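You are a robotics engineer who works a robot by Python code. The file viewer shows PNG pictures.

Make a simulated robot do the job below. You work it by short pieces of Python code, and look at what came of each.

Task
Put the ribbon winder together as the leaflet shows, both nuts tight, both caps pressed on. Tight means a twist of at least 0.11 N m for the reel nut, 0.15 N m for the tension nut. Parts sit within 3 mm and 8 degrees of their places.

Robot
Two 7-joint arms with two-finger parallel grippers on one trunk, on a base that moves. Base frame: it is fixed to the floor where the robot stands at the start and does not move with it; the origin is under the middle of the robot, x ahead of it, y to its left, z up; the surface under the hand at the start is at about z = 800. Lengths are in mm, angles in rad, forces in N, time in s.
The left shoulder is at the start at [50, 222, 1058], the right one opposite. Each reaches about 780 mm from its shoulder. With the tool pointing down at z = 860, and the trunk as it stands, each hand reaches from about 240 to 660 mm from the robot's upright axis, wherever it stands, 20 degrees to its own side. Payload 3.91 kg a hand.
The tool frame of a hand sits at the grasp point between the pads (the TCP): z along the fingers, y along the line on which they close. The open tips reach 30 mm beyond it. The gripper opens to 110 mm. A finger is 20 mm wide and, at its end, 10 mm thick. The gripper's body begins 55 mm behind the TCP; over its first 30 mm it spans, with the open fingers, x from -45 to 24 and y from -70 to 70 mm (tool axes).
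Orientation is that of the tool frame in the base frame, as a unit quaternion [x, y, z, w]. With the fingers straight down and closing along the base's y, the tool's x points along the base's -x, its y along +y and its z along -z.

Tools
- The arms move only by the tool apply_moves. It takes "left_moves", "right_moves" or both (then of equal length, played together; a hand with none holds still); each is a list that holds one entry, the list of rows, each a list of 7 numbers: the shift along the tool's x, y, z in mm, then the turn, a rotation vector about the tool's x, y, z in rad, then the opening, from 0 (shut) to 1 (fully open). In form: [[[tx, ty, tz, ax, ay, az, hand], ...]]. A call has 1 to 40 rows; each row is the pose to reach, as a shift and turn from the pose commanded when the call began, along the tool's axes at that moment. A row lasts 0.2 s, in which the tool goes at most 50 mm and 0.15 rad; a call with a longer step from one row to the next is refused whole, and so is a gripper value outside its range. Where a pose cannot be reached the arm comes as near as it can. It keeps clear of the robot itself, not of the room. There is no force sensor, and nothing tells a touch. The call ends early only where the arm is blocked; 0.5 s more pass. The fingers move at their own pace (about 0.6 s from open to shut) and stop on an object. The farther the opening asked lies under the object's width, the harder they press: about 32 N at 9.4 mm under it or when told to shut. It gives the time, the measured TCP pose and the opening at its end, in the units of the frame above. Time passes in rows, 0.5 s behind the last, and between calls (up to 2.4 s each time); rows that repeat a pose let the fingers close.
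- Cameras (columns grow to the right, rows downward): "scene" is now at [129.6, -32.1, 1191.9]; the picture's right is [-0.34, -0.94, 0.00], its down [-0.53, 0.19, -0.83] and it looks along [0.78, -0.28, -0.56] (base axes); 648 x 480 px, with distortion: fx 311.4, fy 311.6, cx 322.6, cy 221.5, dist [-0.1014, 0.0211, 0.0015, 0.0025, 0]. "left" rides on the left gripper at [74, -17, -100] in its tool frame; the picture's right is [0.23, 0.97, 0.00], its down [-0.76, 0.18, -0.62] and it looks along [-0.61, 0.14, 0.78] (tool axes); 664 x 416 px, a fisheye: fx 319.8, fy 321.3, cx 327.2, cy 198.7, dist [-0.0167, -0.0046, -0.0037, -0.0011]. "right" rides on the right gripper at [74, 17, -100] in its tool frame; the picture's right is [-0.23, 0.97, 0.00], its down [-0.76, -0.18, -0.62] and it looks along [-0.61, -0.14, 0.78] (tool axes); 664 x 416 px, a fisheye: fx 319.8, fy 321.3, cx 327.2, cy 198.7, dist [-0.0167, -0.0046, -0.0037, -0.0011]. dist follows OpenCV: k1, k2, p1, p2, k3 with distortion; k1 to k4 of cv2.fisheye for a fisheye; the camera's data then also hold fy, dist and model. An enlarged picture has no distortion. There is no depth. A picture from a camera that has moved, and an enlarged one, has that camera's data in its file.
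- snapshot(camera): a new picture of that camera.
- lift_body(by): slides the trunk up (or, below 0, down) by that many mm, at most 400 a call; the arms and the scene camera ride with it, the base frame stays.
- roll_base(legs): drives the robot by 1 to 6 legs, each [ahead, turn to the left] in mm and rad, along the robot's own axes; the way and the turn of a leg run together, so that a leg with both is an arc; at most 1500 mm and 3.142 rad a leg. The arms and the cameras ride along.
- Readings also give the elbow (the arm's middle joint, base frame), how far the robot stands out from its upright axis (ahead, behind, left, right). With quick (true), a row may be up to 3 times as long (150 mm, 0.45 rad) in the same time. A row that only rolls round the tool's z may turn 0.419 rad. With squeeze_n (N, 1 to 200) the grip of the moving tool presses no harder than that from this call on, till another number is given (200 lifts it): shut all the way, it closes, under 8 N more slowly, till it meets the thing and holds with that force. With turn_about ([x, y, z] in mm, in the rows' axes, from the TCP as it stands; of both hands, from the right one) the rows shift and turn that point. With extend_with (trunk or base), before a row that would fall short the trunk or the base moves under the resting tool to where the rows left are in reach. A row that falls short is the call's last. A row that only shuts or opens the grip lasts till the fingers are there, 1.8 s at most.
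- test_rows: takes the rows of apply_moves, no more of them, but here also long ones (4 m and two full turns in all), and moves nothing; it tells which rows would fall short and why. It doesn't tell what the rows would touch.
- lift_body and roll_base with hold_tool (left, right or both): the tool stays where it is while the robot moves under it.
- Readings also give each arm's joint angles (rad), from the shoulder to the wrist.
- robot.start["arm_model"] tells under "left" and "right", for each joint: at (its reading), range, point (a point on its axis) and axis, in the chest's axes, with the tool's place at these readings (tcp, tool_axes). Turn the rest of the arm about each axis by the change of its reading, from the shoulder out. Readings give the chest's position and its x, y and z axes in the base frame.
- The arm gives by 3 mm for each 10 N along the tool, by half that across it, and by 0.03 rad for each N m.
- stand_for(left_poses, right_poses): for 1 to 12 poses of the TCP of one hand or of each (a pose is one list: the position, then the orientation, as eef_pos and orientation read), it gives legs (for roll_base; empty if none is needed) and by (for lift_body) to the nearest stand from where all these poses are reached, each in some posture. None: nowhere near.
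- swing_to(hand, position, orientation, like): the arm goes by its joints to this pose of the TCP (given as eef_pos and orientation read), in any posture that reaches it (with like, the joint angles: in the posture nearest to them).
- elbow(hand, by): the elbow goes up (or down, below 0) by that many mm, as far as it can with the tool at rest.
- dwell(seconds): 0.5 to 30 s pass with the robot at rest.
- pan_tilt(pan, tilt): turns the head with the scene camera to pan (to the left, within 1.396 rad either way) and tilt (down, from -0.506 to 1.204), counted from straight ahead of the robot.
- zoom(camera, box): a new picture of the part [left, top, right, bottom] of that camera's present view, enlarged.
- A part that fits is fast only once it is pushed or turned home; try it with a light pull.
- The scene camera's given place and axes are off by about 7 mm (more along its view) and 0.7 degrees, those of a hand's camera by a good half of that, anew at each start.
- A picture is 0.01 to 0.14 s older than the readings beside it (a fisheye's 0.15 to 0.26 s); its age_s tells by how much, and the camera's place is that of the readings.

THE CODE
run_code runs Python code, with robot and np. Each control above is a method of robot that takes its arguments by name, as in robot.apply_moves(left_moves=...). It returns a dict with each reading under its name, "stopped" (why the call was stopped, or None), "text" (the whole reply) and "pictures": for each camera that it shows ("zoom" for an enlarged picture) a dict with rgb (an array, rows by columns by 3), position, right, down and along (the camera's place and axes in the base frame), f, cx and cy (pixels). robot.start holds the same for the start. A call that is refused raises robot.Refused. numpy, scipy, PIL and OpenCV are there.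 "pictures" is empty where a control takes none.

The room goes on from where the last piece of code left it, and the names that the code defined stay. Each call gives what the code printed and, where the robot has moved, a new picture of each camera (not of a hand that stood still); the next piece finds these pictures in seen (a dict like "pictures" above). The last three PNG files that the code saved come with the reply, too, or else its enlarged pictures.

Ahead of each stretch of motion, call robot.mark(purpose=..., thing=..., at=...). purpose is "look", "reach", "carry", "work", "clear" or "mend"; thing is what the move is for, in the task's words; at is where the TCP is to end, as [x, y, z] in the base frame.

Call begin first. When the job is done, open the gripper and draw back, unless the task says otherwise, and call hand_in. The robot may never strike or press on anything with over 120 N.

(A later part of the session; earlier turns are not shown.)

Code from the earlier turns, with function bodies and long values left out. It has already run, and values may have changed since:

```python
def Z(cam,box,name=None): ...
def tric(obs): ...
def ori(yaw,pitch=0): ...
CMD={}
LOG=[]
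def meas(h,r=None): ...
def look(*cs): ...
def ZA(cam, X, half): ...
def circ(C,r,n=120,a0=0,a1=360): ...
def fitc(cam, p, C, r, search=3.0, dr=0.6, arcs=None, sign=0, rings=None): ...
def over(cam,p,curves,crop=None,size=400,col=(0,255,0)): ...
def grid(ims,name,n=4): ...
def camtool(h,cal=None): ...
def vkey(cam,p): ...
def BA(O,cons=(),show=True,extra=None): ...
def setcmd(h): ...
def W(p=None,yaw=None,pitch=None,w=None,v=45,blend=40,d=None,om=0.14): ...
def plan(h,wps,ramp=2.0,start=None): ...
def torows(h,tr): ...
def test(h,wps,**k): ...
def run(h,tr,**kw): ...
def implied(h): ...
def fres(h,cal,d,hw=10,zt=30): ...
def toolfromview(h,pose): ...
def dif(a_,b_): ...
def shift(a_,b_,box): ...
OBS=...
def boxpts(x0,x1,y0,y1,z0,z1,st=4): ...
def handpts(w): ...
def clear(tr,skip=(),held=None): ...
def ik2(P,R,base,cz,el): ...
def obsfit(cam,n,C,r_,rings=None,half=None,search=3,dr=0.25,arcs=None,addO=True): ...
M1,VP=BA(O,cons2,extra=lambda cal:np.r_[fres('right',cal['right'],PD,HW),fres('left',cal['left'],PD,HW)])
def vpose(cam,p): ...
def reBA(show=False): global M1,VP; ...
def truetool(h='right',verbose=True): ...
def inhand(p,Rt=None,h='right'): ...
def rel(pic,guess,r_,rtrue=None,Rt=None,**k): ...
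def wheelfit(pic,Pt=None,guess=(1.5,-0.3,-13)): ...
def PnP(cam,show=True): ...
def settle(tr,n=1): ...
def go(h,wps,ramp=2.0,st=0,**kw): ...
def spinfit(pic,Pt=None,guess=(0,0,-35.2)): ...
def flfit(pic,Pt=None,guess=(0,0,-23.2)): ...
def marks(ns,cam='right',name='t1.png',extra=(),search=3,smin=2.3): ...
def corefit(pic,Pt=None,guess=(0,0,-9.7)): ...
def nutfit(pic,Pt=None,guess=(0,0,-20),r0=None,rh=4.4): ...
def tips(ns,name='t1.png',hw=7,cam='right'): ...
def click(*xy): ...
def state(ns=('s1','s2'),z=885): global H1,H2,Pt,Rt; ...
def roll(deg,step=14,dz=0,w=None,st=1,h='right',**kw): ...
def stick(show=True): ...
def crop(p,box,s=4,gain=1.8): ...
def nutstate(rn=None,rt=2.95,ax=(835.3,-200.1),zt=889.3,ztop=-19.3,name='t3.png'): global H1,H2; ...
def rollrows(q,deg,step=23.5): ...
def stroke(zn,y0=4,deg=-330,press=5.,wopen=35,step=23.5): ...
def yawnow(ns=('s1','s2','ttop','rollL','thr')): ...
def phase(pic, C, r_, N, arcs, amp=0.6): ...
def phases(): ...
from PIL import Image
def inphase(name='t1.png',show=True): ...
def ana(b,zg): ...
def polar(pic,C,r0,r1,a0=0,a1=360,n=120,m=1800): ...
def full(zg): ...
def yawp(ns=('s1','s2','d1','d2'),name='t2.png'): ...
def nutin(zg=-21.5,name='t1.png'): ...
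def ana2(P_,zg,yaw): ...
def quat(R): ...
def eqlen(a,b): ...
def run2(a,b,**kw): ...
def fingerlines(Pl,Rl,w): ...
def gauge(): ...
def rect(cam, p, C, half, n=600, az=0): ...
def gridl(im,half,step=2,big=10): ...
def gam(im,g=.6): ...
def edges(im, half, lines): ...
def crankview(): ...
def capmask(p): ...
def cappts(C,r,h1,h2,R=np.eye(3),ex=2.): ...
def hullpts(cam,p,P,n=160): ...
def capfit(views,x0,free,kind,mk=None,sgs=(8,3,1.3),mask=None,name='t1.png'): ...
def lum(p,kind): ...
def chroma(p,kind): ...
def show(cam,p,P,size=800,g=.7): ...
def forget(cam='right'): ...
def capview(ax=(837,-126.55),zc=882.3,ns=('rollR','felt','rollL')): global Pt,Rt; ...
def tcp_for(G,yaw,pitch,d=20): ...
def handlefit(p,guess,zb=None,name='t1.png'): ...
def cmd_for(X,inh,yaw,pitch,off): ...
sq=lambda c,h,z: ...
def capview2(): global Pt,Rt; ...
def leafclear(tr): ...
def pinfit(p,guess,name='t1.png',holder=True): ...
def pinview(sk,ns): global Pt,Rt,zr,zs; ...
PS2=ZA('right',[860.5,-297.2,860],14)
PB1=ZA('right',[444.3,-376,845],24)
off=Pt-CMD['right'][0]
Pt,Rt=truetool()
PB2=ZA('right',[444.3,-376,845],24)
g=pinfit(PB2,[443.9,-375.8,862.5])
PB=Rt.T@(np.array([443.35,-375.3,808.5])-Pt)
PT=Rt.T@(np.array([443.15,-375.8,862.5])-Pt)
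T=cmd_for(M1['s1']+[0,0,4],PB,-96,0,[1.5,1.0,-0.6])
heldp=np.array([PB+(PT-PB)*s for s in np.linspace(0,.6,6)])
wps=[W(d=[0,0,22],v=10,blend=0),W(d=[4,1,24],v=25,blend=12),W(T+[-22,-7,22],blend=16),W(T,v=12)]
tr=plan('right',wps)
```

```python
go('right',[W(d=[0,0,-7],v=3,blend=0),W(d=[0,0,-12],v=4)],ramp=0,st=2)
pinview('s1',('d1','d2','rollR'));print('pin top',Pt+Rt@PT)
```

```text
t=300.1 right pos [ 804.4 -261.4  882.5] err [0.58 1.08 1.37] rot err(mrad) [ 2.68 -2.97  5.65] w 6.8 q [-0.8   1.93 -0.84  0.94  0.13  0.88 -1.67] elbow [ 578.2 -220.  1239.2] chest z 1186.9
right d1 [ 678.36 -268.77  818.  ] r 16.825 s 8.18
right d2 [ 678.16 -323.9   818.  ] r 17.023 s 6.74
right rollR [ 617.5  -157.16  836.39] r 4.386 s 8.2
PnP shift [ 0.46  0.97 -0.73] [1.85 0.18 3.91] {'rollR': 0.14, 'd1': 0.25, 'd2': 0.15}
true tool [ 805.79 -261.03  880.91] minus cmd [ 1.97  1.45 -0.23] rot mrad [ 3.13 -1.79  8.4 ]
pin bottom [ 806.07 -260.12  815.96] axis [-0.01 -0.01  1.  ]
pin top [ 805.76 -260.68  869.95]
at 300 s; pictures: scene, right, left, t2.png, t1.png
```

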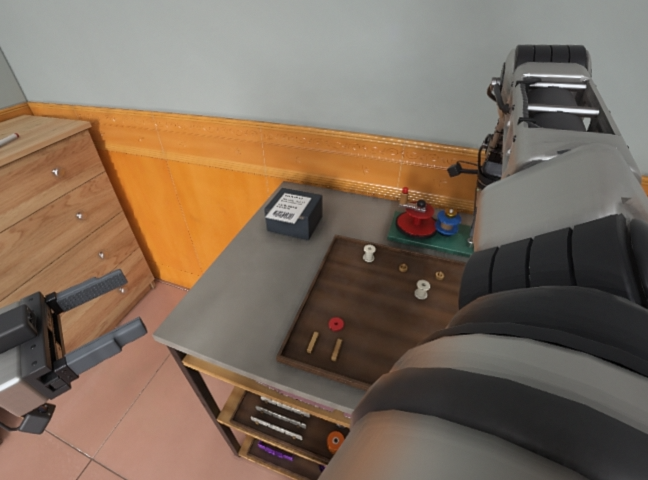

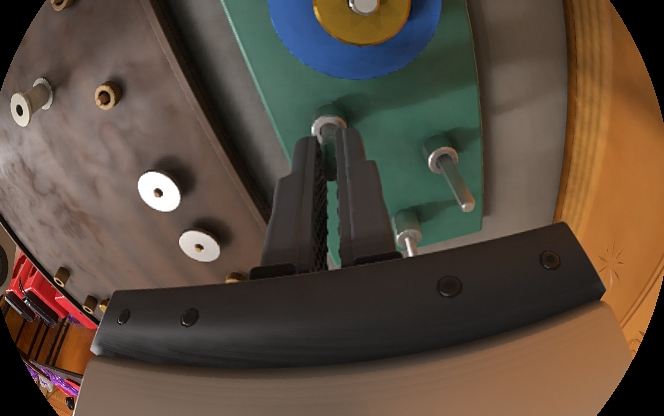

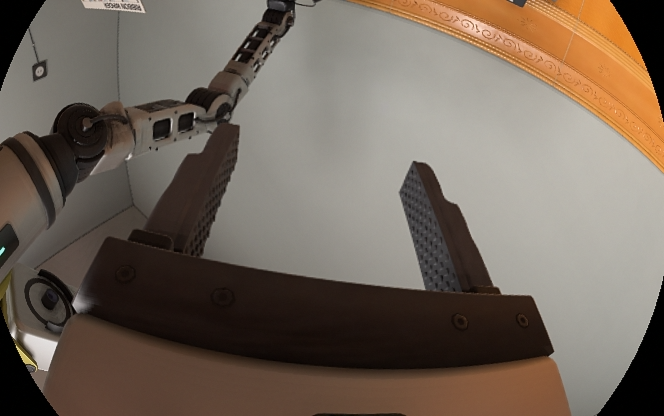

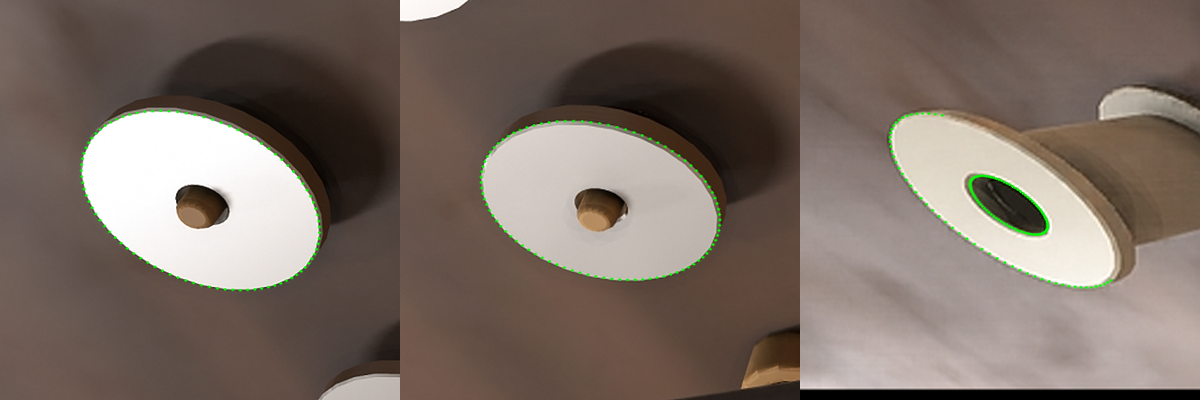

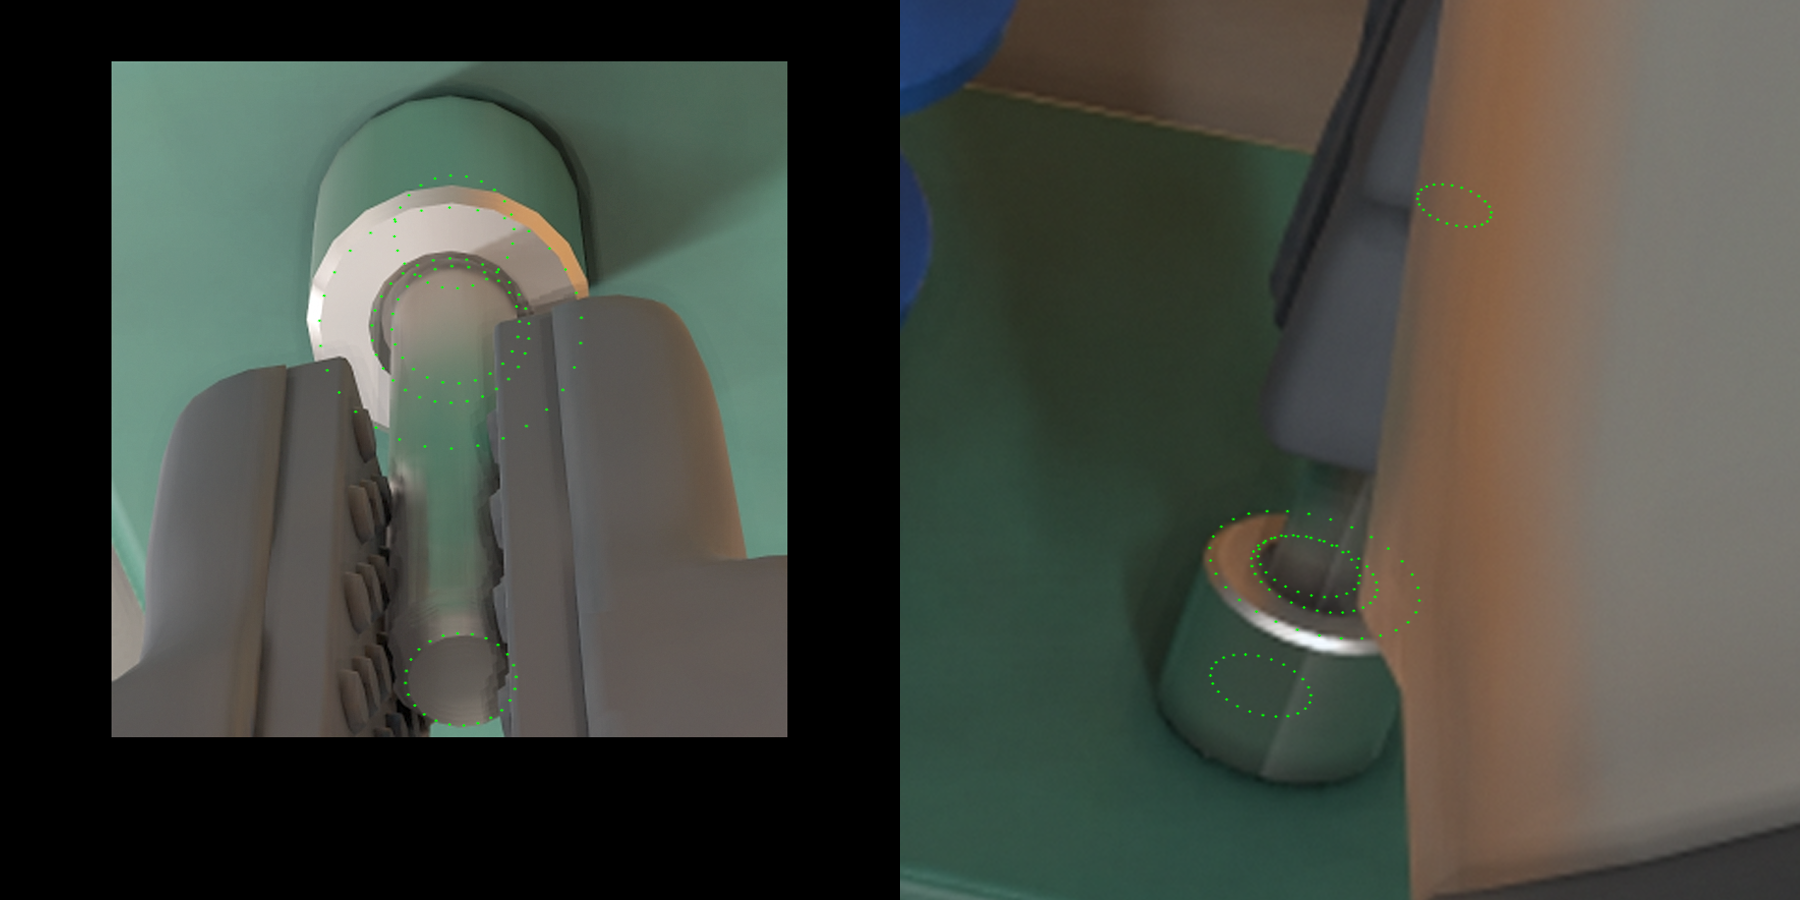

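```python
robot.mark(purpose='clear',thing='second steel pin',at=[804,-262,920])
go('right',[W(d=[-0.3,-0.2,0.8],w=20)],ramp=0,st=1)
look('right');fs=marks(['d1','d2','rollR'],smin=3.0,name='t2.png',search=6);PnP('right');PS1=ZA('right',[805.6,-260.7,862],14)
g=fitc('right',PS1,[805.6,-260.7,869.7],2.8,search=2,dr=.15);print('pin s1 top',g['C']);OBS['pin1']=(805.6,-260.7,4,870)
z2=ZA('right',[860.5,-297.2,866],10);g2=fitc('right',z2,[860.5,-297.2,869.5],2.8,search=2,dr=.15);print('pin s2 top',g2['C'],tric([('right',z2,*g2['uv']),('right',PS2,*fitc('right',PS2,[860.5,-297.2,869.5],2.8,search=2,dr=.15)['uv'])]))
grid([over('right',PS1,g['draw']),over('right',z2,g2['draw'])],'t3.png')
T=np.array([618.55,-157,838.3])
wps=[W(d=[0,0,36],v=25,blend=18),W(T+[16,-9,58],w=38,blend=16),W(T+[-1.0,-0.3,36],v=20)]
tr=plan('right',wps);clear(tr);test('right',wps)
robot.mark(purpose='reach',thing='first white roller',at=[float(x) for x in T])
go('right',wps,st=2)
look('scene','right');fs=marks(['rollR','d1','d2','nut2','felt'],smin=3.5,name='t2.png',search=6);PnP('right');Pt,Rt=truetool()
```

```text
t=300.9 right pos [ 804.  -262.1  882.1] err [0.48 0.58 0.17] rot err(mrad) [ 2.68 -2.97  5.65] w 19.7 q [-0.8   1.93 -0.84  0.94  0.13  0.88 -1.67] elbow [ 578.2 -220.  1239.2] chest z 1186.9
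right d1 [ 678.88 -269.29  818.  ] r 16.85 s 8.94
right d2 [ 678.76 -324.85  818.  ] r 17.15 s 6.87
right rollR [ 617.3  -156.99  836.39] r 4.421 s 8.33
PnP shift [-0.96  0.91 -1.79] [1.77 0.26 3.02] {'rollR': 0.14, 'd1': 0.23, 'd2': 0.11}
pin s1 top [ 805.8  -260.95  869.7 ]
pin s2 top [ 861.55 -297.7   869.5 ] (array([ 861.04, -297.01,  870.45]), array([0.3, 0.3]))
clearance [('pin1', 3.9), ('rollR', 7.8), ('s1', 25.9), ('fl2', 26.7), ('fl1', 33.9)]
9 rows
every row is in reach
t=303.2 right pos [ 617.1 -157.   874.5] err [-0.45  0.3   0.2 ] rot err(mrad) [ 5.5  -3.12  4.31] w 37.7 q [-0.6   2.34 -0.87  1.97  0.28  0.22 -1.63] elbow [ 533.2 -152.5 1342.1] chest z 1186.8
right rollR [ 619.85 -157.04  836.39] r 4.392 s 5.09
right d1 [ 681.2  -267.84  818.  ] r 16.85 s 3.39
d1 rejected
right d2 [ 678.43 -322.27  818.  ] r 17.006 s 1.86
d2 rejected
right nut2 [ 474.16 -385.03  822.22] r 3.24 s 1.73
nut2 rejected
felt out of view
PnP shift [-1.2   0.1   0.13] [ 0.01  0.35 -0.18] {'rollR': 0.0}
true tool [ 617.78 -157.43  873.6 ] minus cmd [ 0.23 -0.13 -0.7 ] rot mrad [ 4.97 -2.76  4.76]
at 303 s; pictures: scene, right, left, t3.png, t2.png
```

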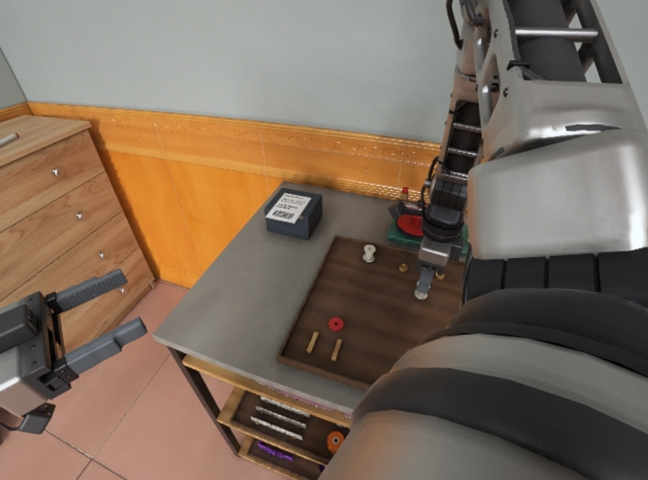

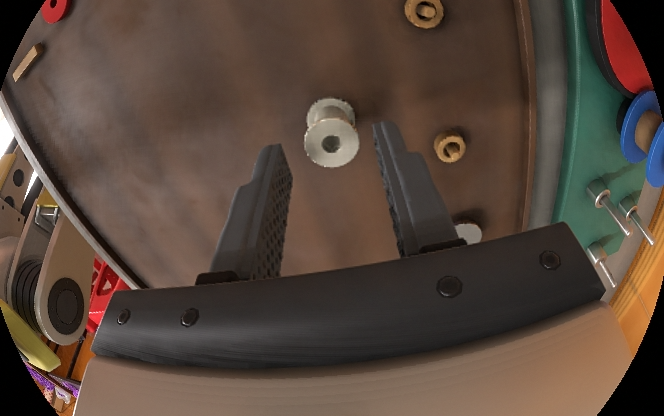

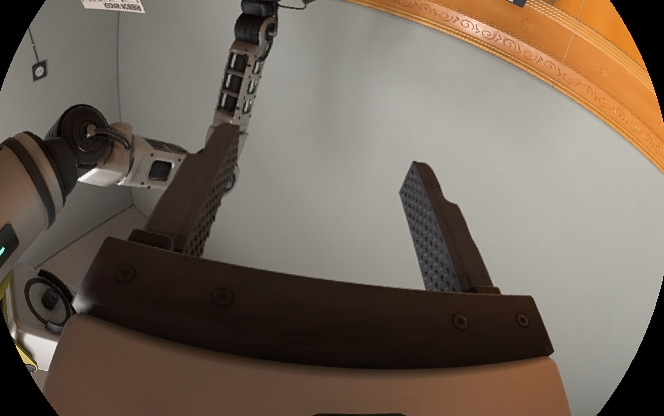

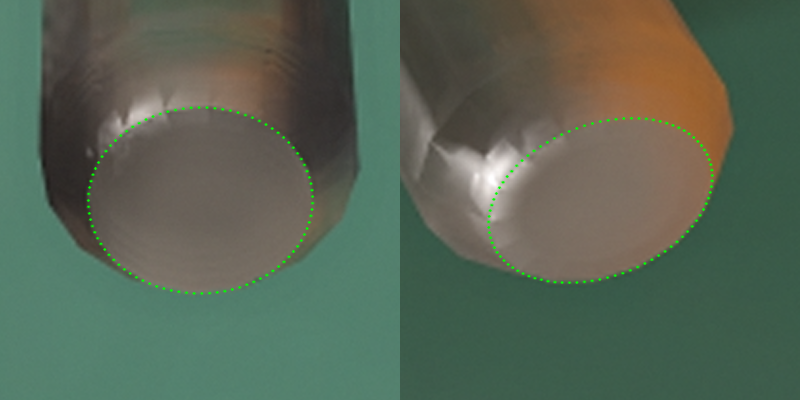

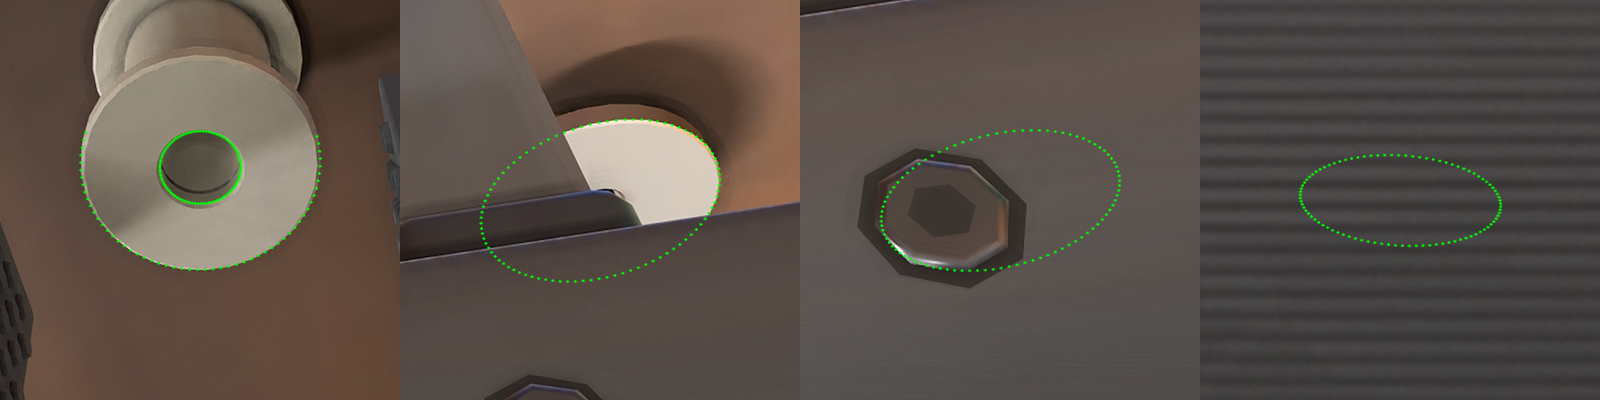

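```python
go('right',[W([618.1,-157.0,839.2],w=34,v=13)],ramp=1)
go('right',[W(w=0)],ramp=0,squeeze_n=22)
look('right')
def rollerfit(guess_top,R0=None,name='t1.png'):
    # roller in the hand; result in tool axes
    Rc=CMD['right'][1];q=inhand(Z('right',[281,100,381,225]),Rc)
    g=fitc('right',q,guess_top,4.4,search=3,dr=.15,rings=[(13,0,[(110,250)])]);o=q['_pose'][0]
    gb=fitc('right',q,g['C']+[0,0,-29.0],12.95,search=2,dr=.05,arcs=[(-50,50)])
    print('top',g['C'],round(g['r'],3),'low',gb['C'],round(gb['r'],2));Image.fromarray(gam(over('right',q,g['draw']+gb['draw'],size=900),.9)).save(name)
    return g['C'],gb['C']
Ct,Cb=rollerfit([0,0,-2.0])
```

```text
t=304.3 right pos [ 618.8 -157.9  839.2] err [ 0.7 -0.9  0. ] rot err(mrad) [ 5.5  -3.12  4.31] w 34.5 q [-0.71  2.24 -0.78  1.9   0.26  0.16 -1.62] elbow [ 552.7 -151.1 1310.2] chest z 1186.7
t=305.5 right pos [ 618.3 -156.8  838.3] err [ 0.2  0.2 -0.9] rot err(mrad) [ 5.5  -3.12  5.65] w 24.3 q [-0.71  2.24 -0.78  1.9   0.26  0.16 -1.62] elbow [ 552.7 -151.1 1310.2] chest z 1186.7
top [ 0.26  3.18 -2.  ] 4.444 low [  0.33   3.33 -31.  ] 12.94
at 306 s; pictures: scene, right, t1.png
```

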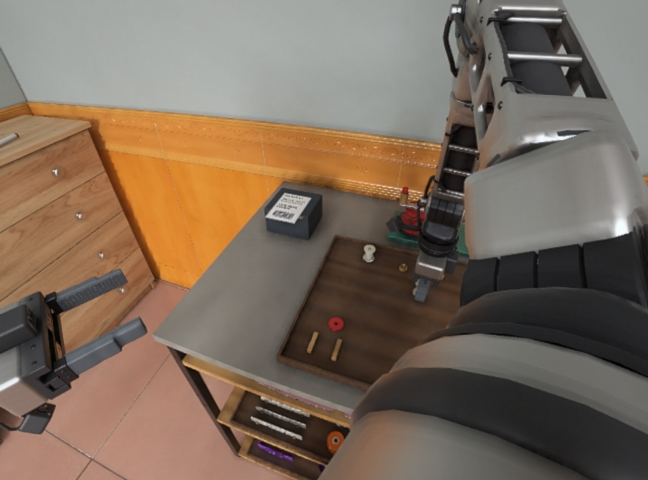

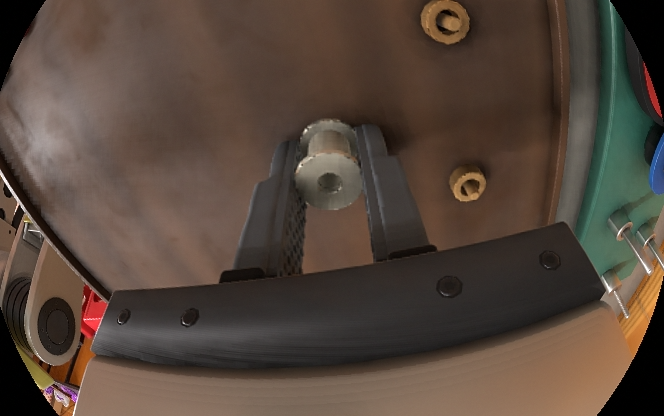

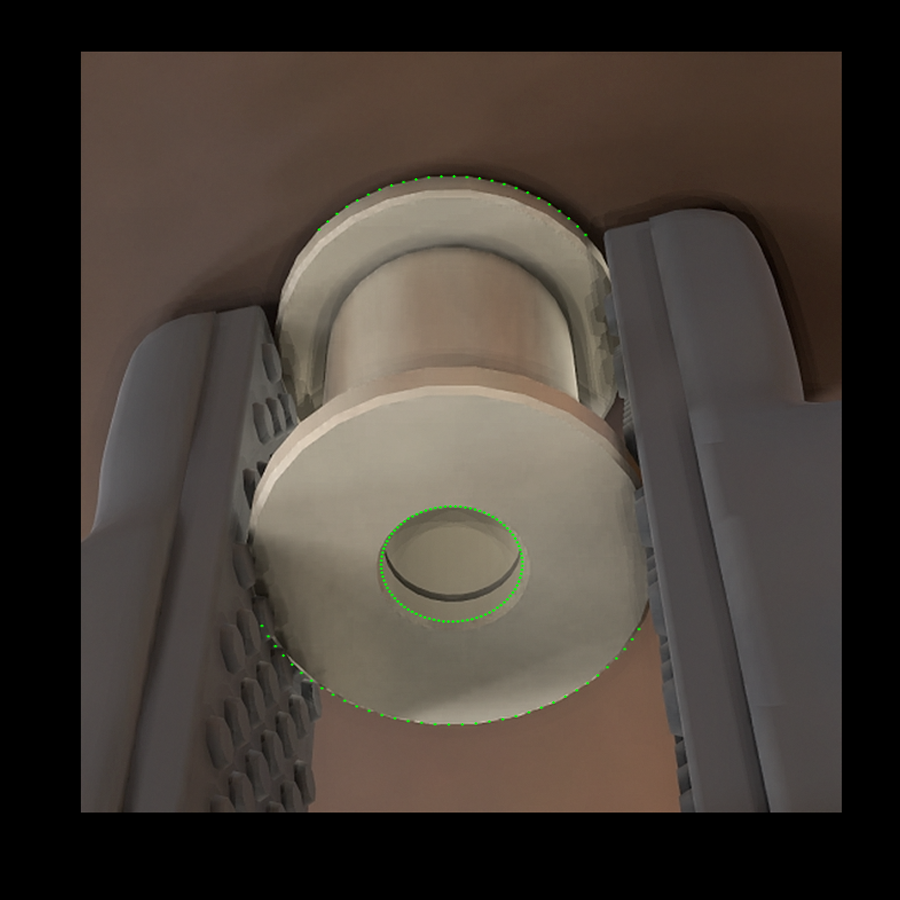

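```python
Rc=CMD['right'][1];RB=Rc.T@np.array([0.2,3.8,-30.6]);OBS.pop('rollR');M1['pin1t']=np.array([805.7,-260.8,869.7]);M1['pin2t']=np.array([860.8,-297.2,869.8])
T=cmd_for(M1['pin1t']+[0,0,3],RB,-96,0,[1.7,1.2,-1.0]);print(T)
wps=[W(d=[0,0,45],v=25,blend=25),W(T+[-20,10,18],blend=14),W(T,v=12)]
heldr=np.array([RB+[13*np.cos(a_),13*np.sin(a_),0] for a_ in np.linspace(0,6.283,16)]+[RB])
tr=plan('right',wps);clear(tr,held=heldr);test('right',wps)
robot.mark(purpose='carry',thing='first white roller, onto the near pin',at=[float(x) for x in T+[1.7,1.2,-43]])
go('right',wps,st=2)
def rollview(pin,ns):
    global Pt,Rt
    look('scene','right');fs=marks(list(ns),smin=3.5,name='t2.png',search=6);PnP('right');Pt,Rt=truetool();B_=Pt+Rt@RB;print('roller bottom',B_)
    zr=ZA('right',M1[pin]+[0,0,-3],34);zs=ZA('scene',M1[pin]+[0,0,-5],35);sk=M1['s1' if pin=='pin1t' else 's2']
    cs=[circ(B_+[0,0,.4],13,40),circ(B_+[0,0,29.4],4.4,24),circ(M1[pin]+[0,0,-20],4,20),circ(sk,8.25,30)]
    grid([gam(over('right',zr,cs,size=900),.8),over('scene',zs,cs,size=900)],'t1.png')
rollview('pin1t',('d1','d2','nut2'))
```

```text
[ 803.8 -265.8  904.3]
clearance [('pin1', 3.7), ('fl2', 28.5), ('s1', 41.7), ('peg2', 42.1), ('core', 42.8)]
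10 rows
every row is in reach
t=308.0 right pos [ 804.4 -265.1  903.4] err [ 0.6  0.7 -0.9] rot err(mrad) [ 5.5  -3.12  5.65] w 24.3 q [-0.72  1.97 -0.96  0.98  0.18  0.9  -1.71] elbow [ 571.9 -214.6 1256.5] chest z 1188.4
right d1 [ 678.99 -267.89  818.  ] r 16.825 s 8.61
right d2 [ 678.51 -323.53  818.  ] r 16.85 s 6.94
right nut2 [ 478.09 -385.65  822.22] r 3.15 s 4.57
PnP shift [ 0.99  0.35 -0.51] [0.86 1.11 0.51] {'nut2': 0.13, 'd1': 0.13, 'd2': 0.22}
true tool [ 806.96 -264.58  903.59] minus cmd [ 3.16  1.22 -0.71] rot mrad [ 6.35 -1.92  5.74]
roller bottom [ 807.2  -260.58  873.02]
at 308 s; pictures: scene, right, t2.png, t1.png
```

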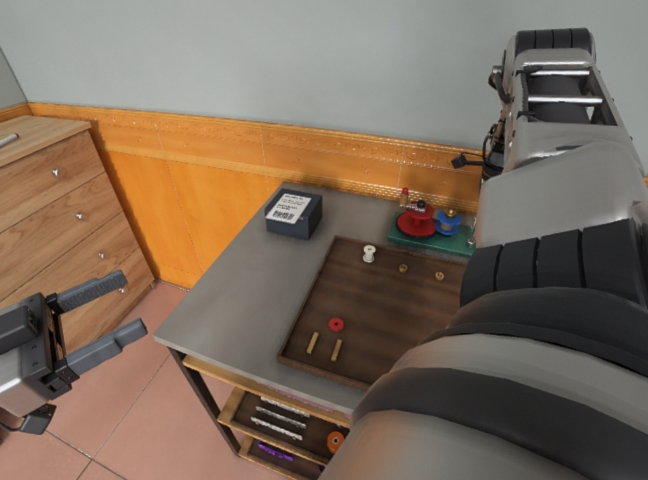

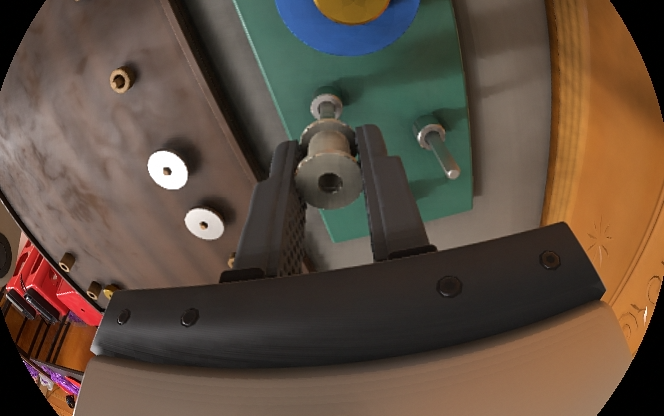

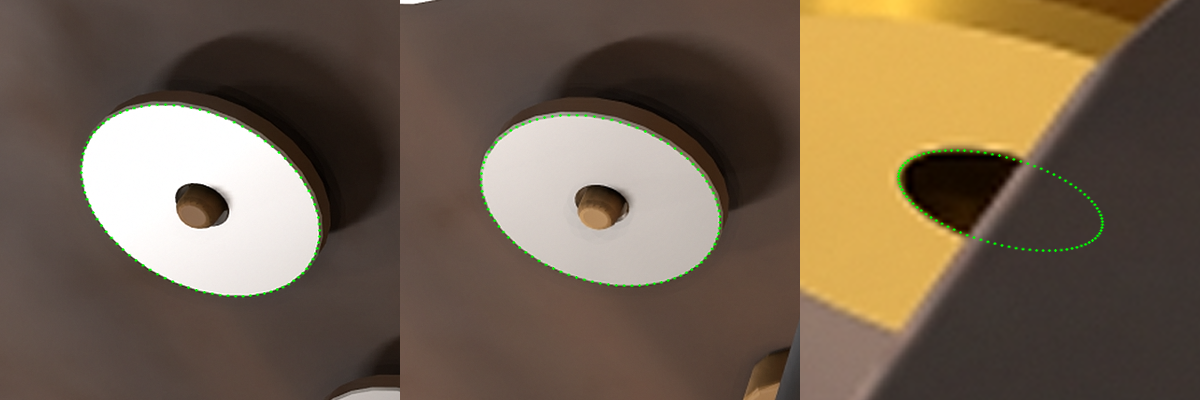

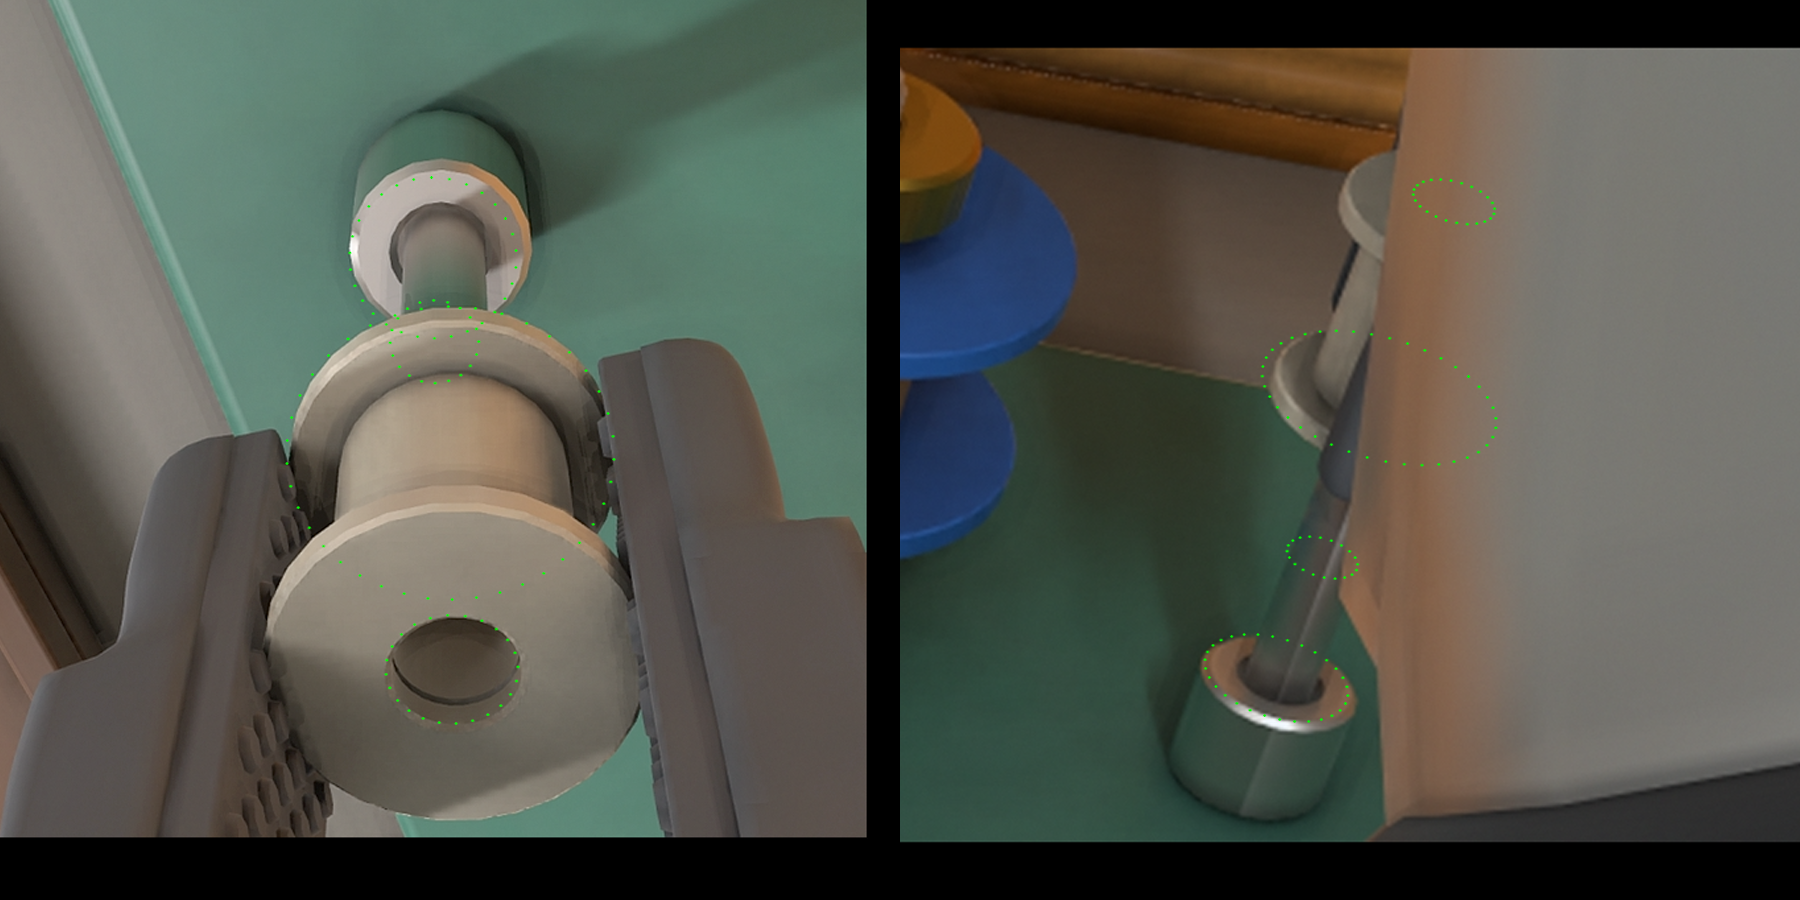

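```python
import inspect
rollview('pin1t',['d1','d2','nut2'])
print(OBS)
```

```text
right d1 [ 680.16 -267.36  818.  ] r 16.812 s 8.36
right d2 [ 680.07 -322.51  818.  ] r 17.018 s 6.56
right nut2 [ 479.61 -385.09  822.22] r 3.206 s 4.44
PnP shift [ 1.05  0.32 -0.34] [1.07 1.06 0.31] {'nut2': 0.11, 'd1': 0.08, 'd2': 0.03}
true tool [ 807.01 -264.58  903.74] minus cmd [ 3.21  1.22 -0.56] rot mrad [ 6.55 -1.98  5.54]
roller bottom [ 807.25 -260.58  873.17]
{'nut2': (480, -385, 13, 824), 'hA': (445.2, -320.6, 9, 826), 'hB': (444.4, -375.2, 9, 826), 'rollL': (691.9, -30.6, 13, 838), 'disc1': (679.9, -267.5, 17, 823), 'disc2': (679.6, -322.3, 17, 823), 'peg': (678.3, -376.8, 8, 824), 'p1': (837, -126.5, 11, 897), 's1': (806.5, -260.9, 9, 832), 's2': (861.4, -297.5, 9, 832), 'tc': (832.1, -346.7, 9, 836), 't': (832.1, -346.7, 3, 868), 'felt': (492.5, -10.4, 14, 813.5), 'wheel': (837, -126.5, 55, 830), 'wheelU': (837, -126.5, 36, 874.5), 'wheelS': (837, -126.5, 9, 883), 'spindle': (835, -200, 18, 834), 'spindleT': (835, -200, 6, 890), 'peg2': (680.2, -192.4, 8, 821), 'fl1': (835.3, -200, 29, 837.2), 'core': (835.3, -200, 15, 863), 'peg1': (681, -112.2, 8, 821), 'fl2': (835.3, -200, 29, 866.3), 'nut1': (835.3, -200.1, 13.5, 882.5), 'cpinN': (837.4, -82.5, 8, 928), 'crankA': (838, -95, 10, 883), 'crankH': (837, -126.6, 14, 882.5), 'handleN': (837.4, -82.5, 10, 914), 'pin2': (860.6, -297.2, 4, 870), 'pin1': (805.6, -260.7, 4, 870)}
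at 308 s; pictures: t2.png, t1.png
```

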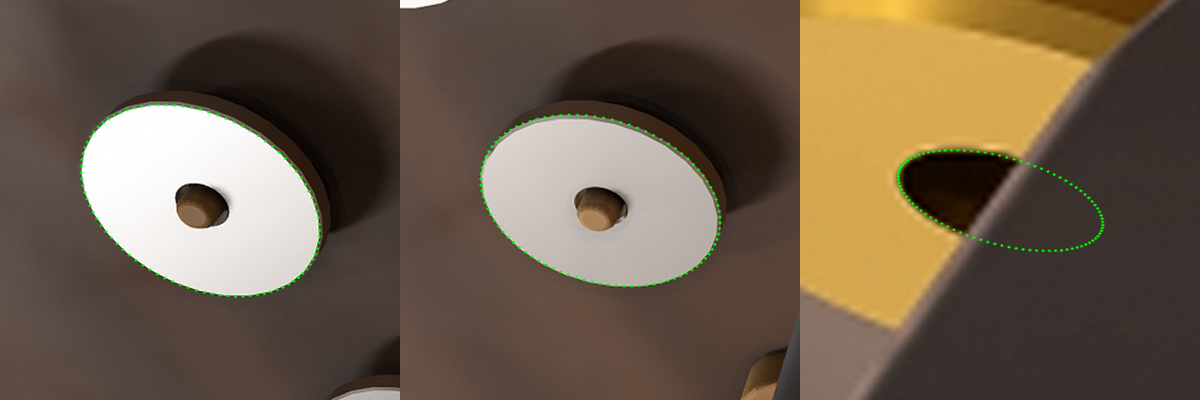

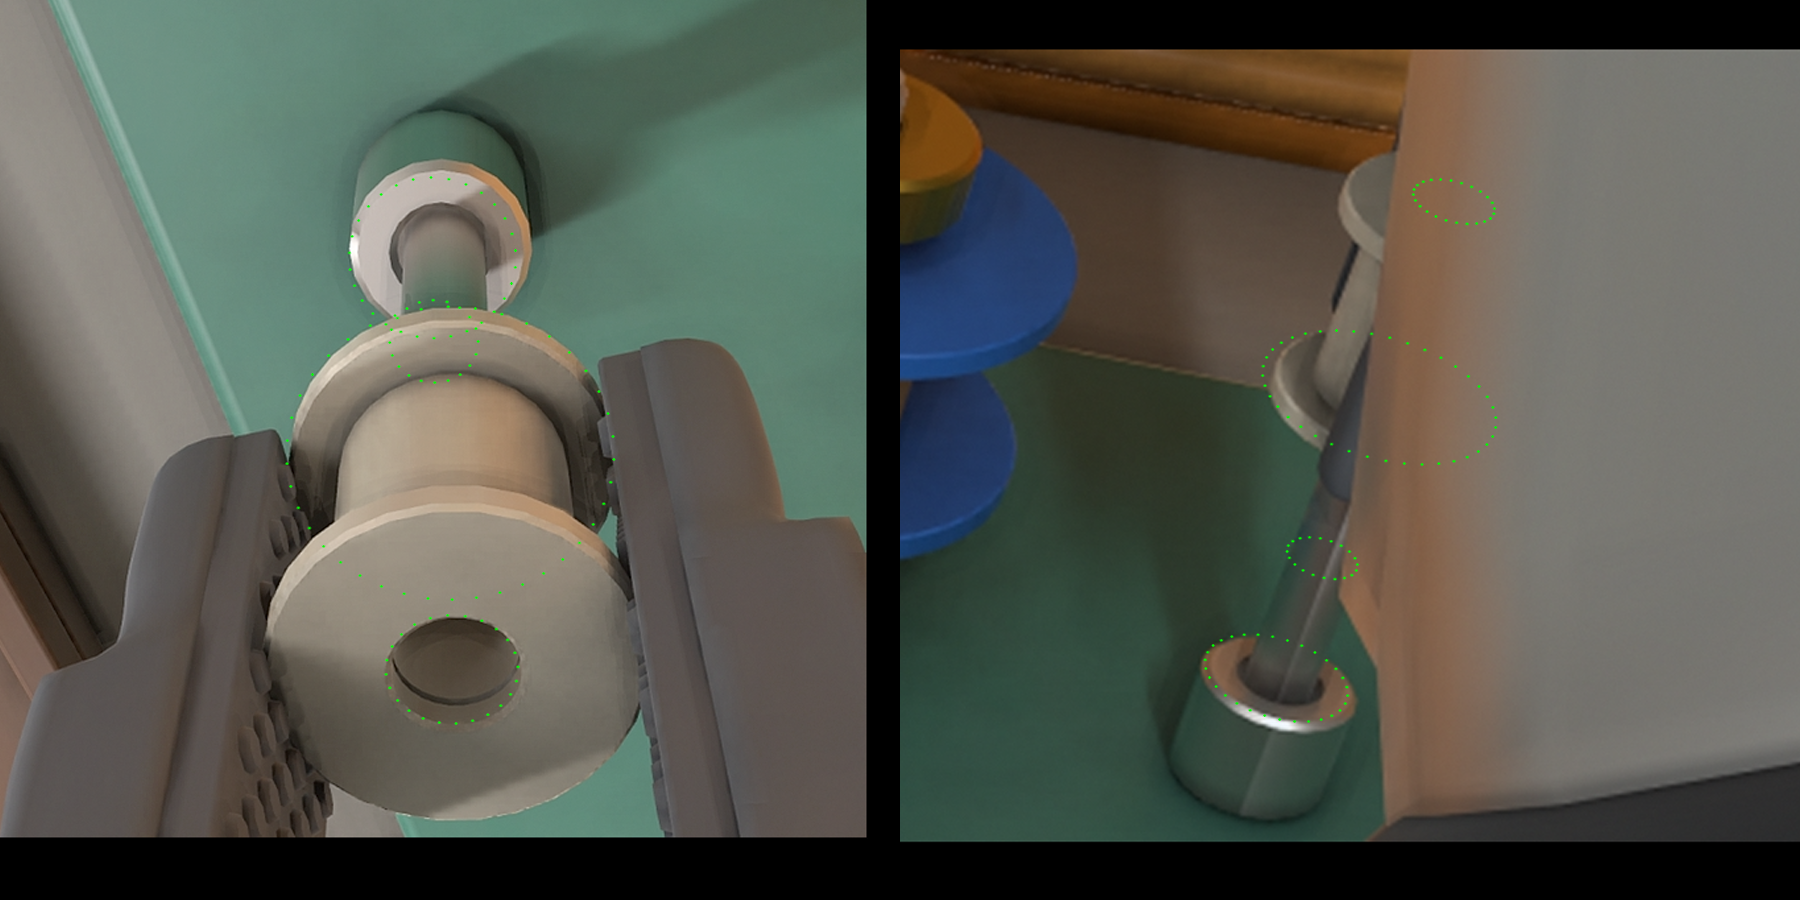

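```python
def relfit(sk):
    zr=ZA('right',M1[sk]+[0,0,38],34);B_=Pt+Rt@RB
    a=fitc('right',zr,M1[sk]+[.8,.5,0],8.2,search=2,dr=.5,arcs=[(-100,100)])
    a2=fitc('right',zr,a['C'],4.9,search=1,dr=.3,arcs=[(-100,100)])
    b=fitc('right',zr,B_+[0,0,.5],12.95,search=1.5,dr=.05,arcs=[(-55,55)])
    c=fitc('right',zr,B_+[0,0,29.4],4.4,search=1.5,dr=.15,rings=[(13,0,[(110,250)])])
    for g in(a,a2,b,c):print(g['C'],round(g['r'],2))
    Image.fromarray(gam(over('right',zr,a['draw']+a2['draw']+b['draw']+c['draw'],size=1000),.8)).save('t1.png')
relfit('s1')
```

```text
[ 806.71 -259.8   830.58] 8.7
[ 806.53 -260.39  830.58] 5.08
[ 807.5  -260.69  873.67] 12.96
[ 807.5  -260.84  902.57] 4.35
at 308 s; pictures: t1.png
```

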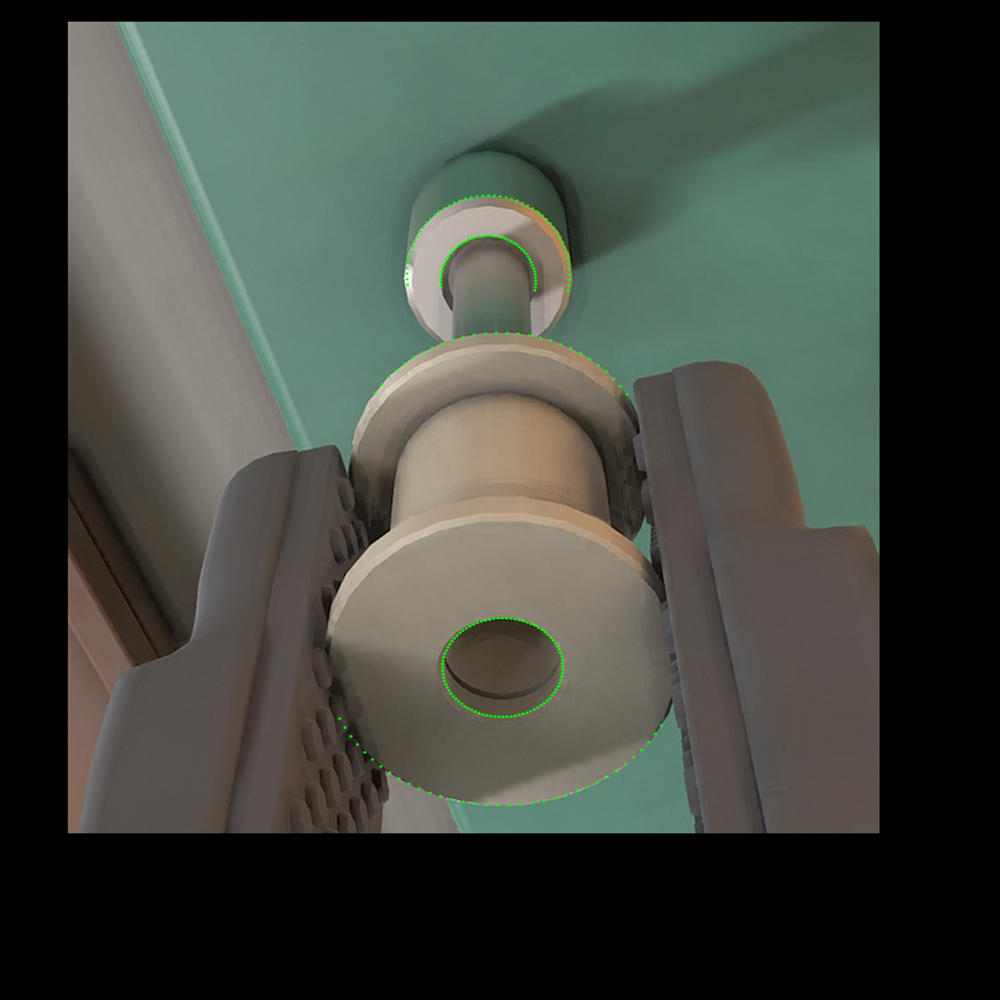

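```python
robot.mark(purpose='carry',thing='roller onto the first pin',at=[803.0,-265.4,862.0])
r=go('right',[W([803.0,-265.4,903.0],v=2,blend=.5),W([803.0,-265.4,894.0],v=2.2)],ramp=0,st=1)
```

```text
t=309.3 right pos [ 804.1 -264.8  895. ] err [1.1 0.6 1. ] rot err(mrad) [ 5.5  -3.12  5.65] w 24.3 q [-0.74  1.95 -0.92  0.97  0.17  0.89 -1.7 ] elbow [ 571.1 -214.4 1251.1] chest z 1188.4
at 309 s; pictures: scene, right
```

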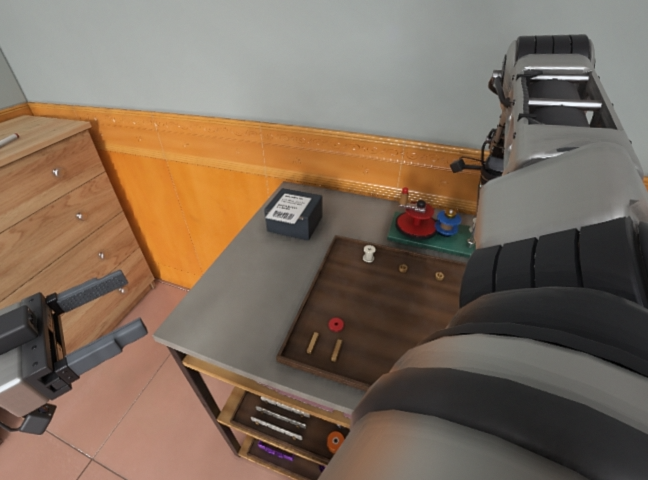

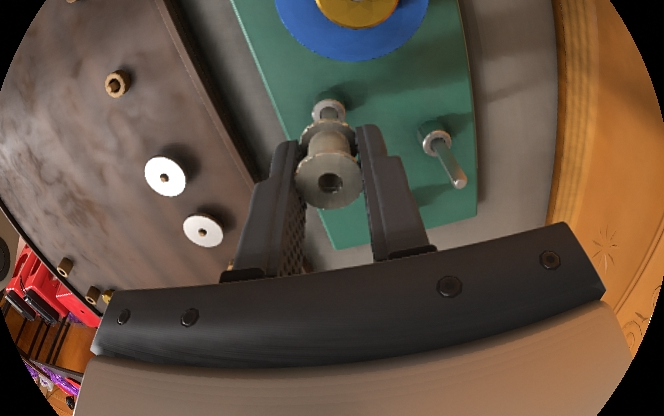

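```python
for h,cv,rr in LOG[-4:]: print(cv,rr['right_eef_pos'] if 'right_eef_pos' in rr else [k for k in rr.keys()])
look('right');print(rollerfit(np.array([3.8,0,0])*0+ (ori(-96,0)@RB+[0,0,29.4])))
print(ori(-96,0)@RB)
```

```text
[ 618.1 -157.   839.2  -96.     0.    34. ] [618.8, -157.9, 839.2]
[ 618.1 -157.   839.2  -96.     0.     0. ] [618.3, -156.8, 838.3]
[ 803.8 -265.8  904.3  -96.     0.     0. ] [804.4, -265.1, 903.4]
[ 803.  -265.4  894.   -96.     0.     0. ] [804.1, -264.8, 895.0]
top [ 0.5   3.69 -1.2 ] 4.376 low [  0.47   3.7  -30.2 ] 12.94
(array([ 0.5 ,  3.69, -1.2 ]), array([  0.47,   3.7 , -30.2 ]))
[  0.2   3.8 -30.6]
at 309 s; pictures: t1.png
```

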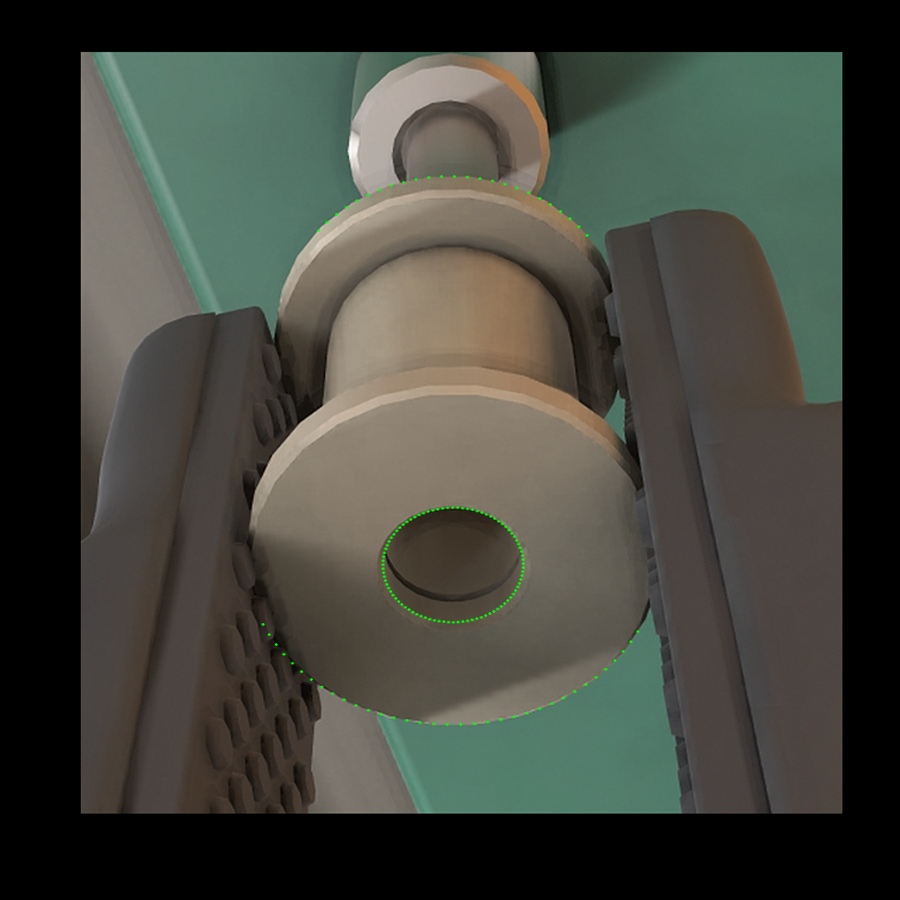

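```python
r=go('right',[W([802.6,-265.4,876.0],v=4.5)],ramp=1,st=0)
e=meas('right')[0]-CMD['right'][0]
if e[2]<2.5:
    r=go('right',[W([802.6,-265.4,861.2],v=4.0)],ramp=1,st=1)
```

```text
t=310.8 right pos [ 805.  -263.9  876.6] err [2.4 1.5 0.6] rot err(mrad) [ 5.5  -3.12  5.65] w 24.3 q [-0.81  1.91 -0.83  0.94  0.13  0.87 -1.68] elbow [ 575.7 -220.  1240.8] chest z 1188.4
t=312.1 right pos [ 802.6 -264.1  863.4] err [0.  1.3 2.2] rot err(mrad) [ 2.53 -5.8   7.13] w 24.3 q [-0.87  1.87 -0.74  0.91  0.08  0.85 -1.66] elbow [ 576.6 -224.1 1225. ] chest z 1189.3
at 312 s; pictures: scene, right, left
```

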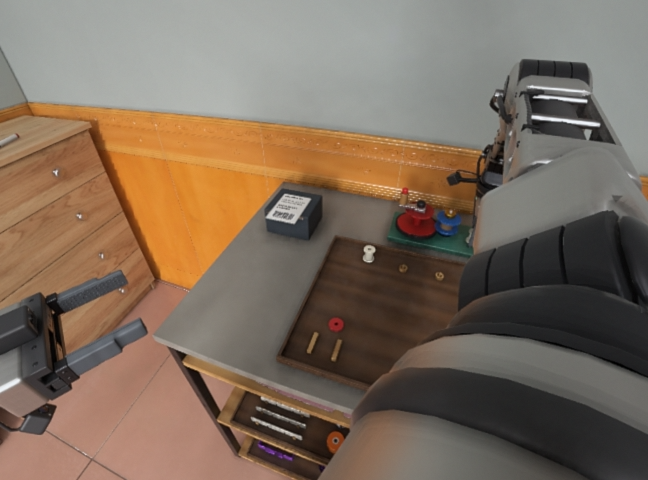

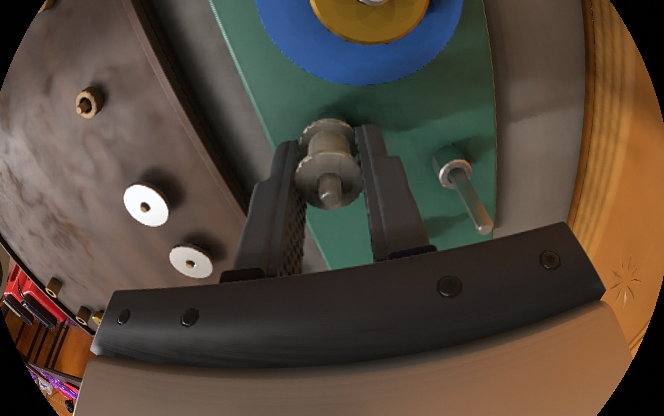

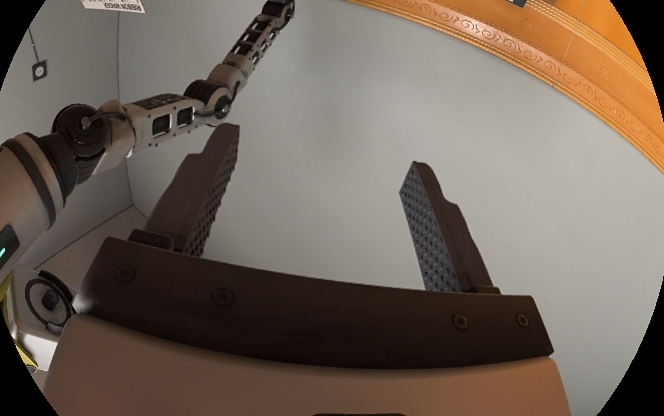

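```python
look('scene','right');fs=marks(['d1','d2'],smin=3.5,name='t2.png',search=6);PnP('right');Pt,Rt=truetool();print(Pt+Rt@RB)
print(rollerfit((ori(-96,0)@RB+[0,0,29.4])))
zs=ZA('scene',M1['s1']+[0,0,10],30);Image.fromarray(gam(zs['rgb'],.7)).save('t3.png')
```

```text
right d1 [ 679.86 -267.85  818.  ] r 16.835 s 8.12
right d2 [ 679.63 -323.12  818.  ] r 17.072 s 6.96
PnP shift [0.15 0.43 0.03] [ 0.68 -0.04  0.51] {'d1': 0.05, 'd2': 0.06}
true tool [ 805.65 -264.19  862.59] minus cmd [3.05 1.21 1.39] rot mrad [ 3.17 -4.94  4.89]
[ 805.98 -260.3   832.  ]
top [ 0.36  3.83 -1.2 ] 4.443 low [  0.42   3.62 -30.2 ] 12.97
(array([ 0.36,  3.83, -1.2 ]), array([  0.42,   3.62, -30.2 ]))
at 312 s; pictures: t2.png, t1.png, t3.png
```

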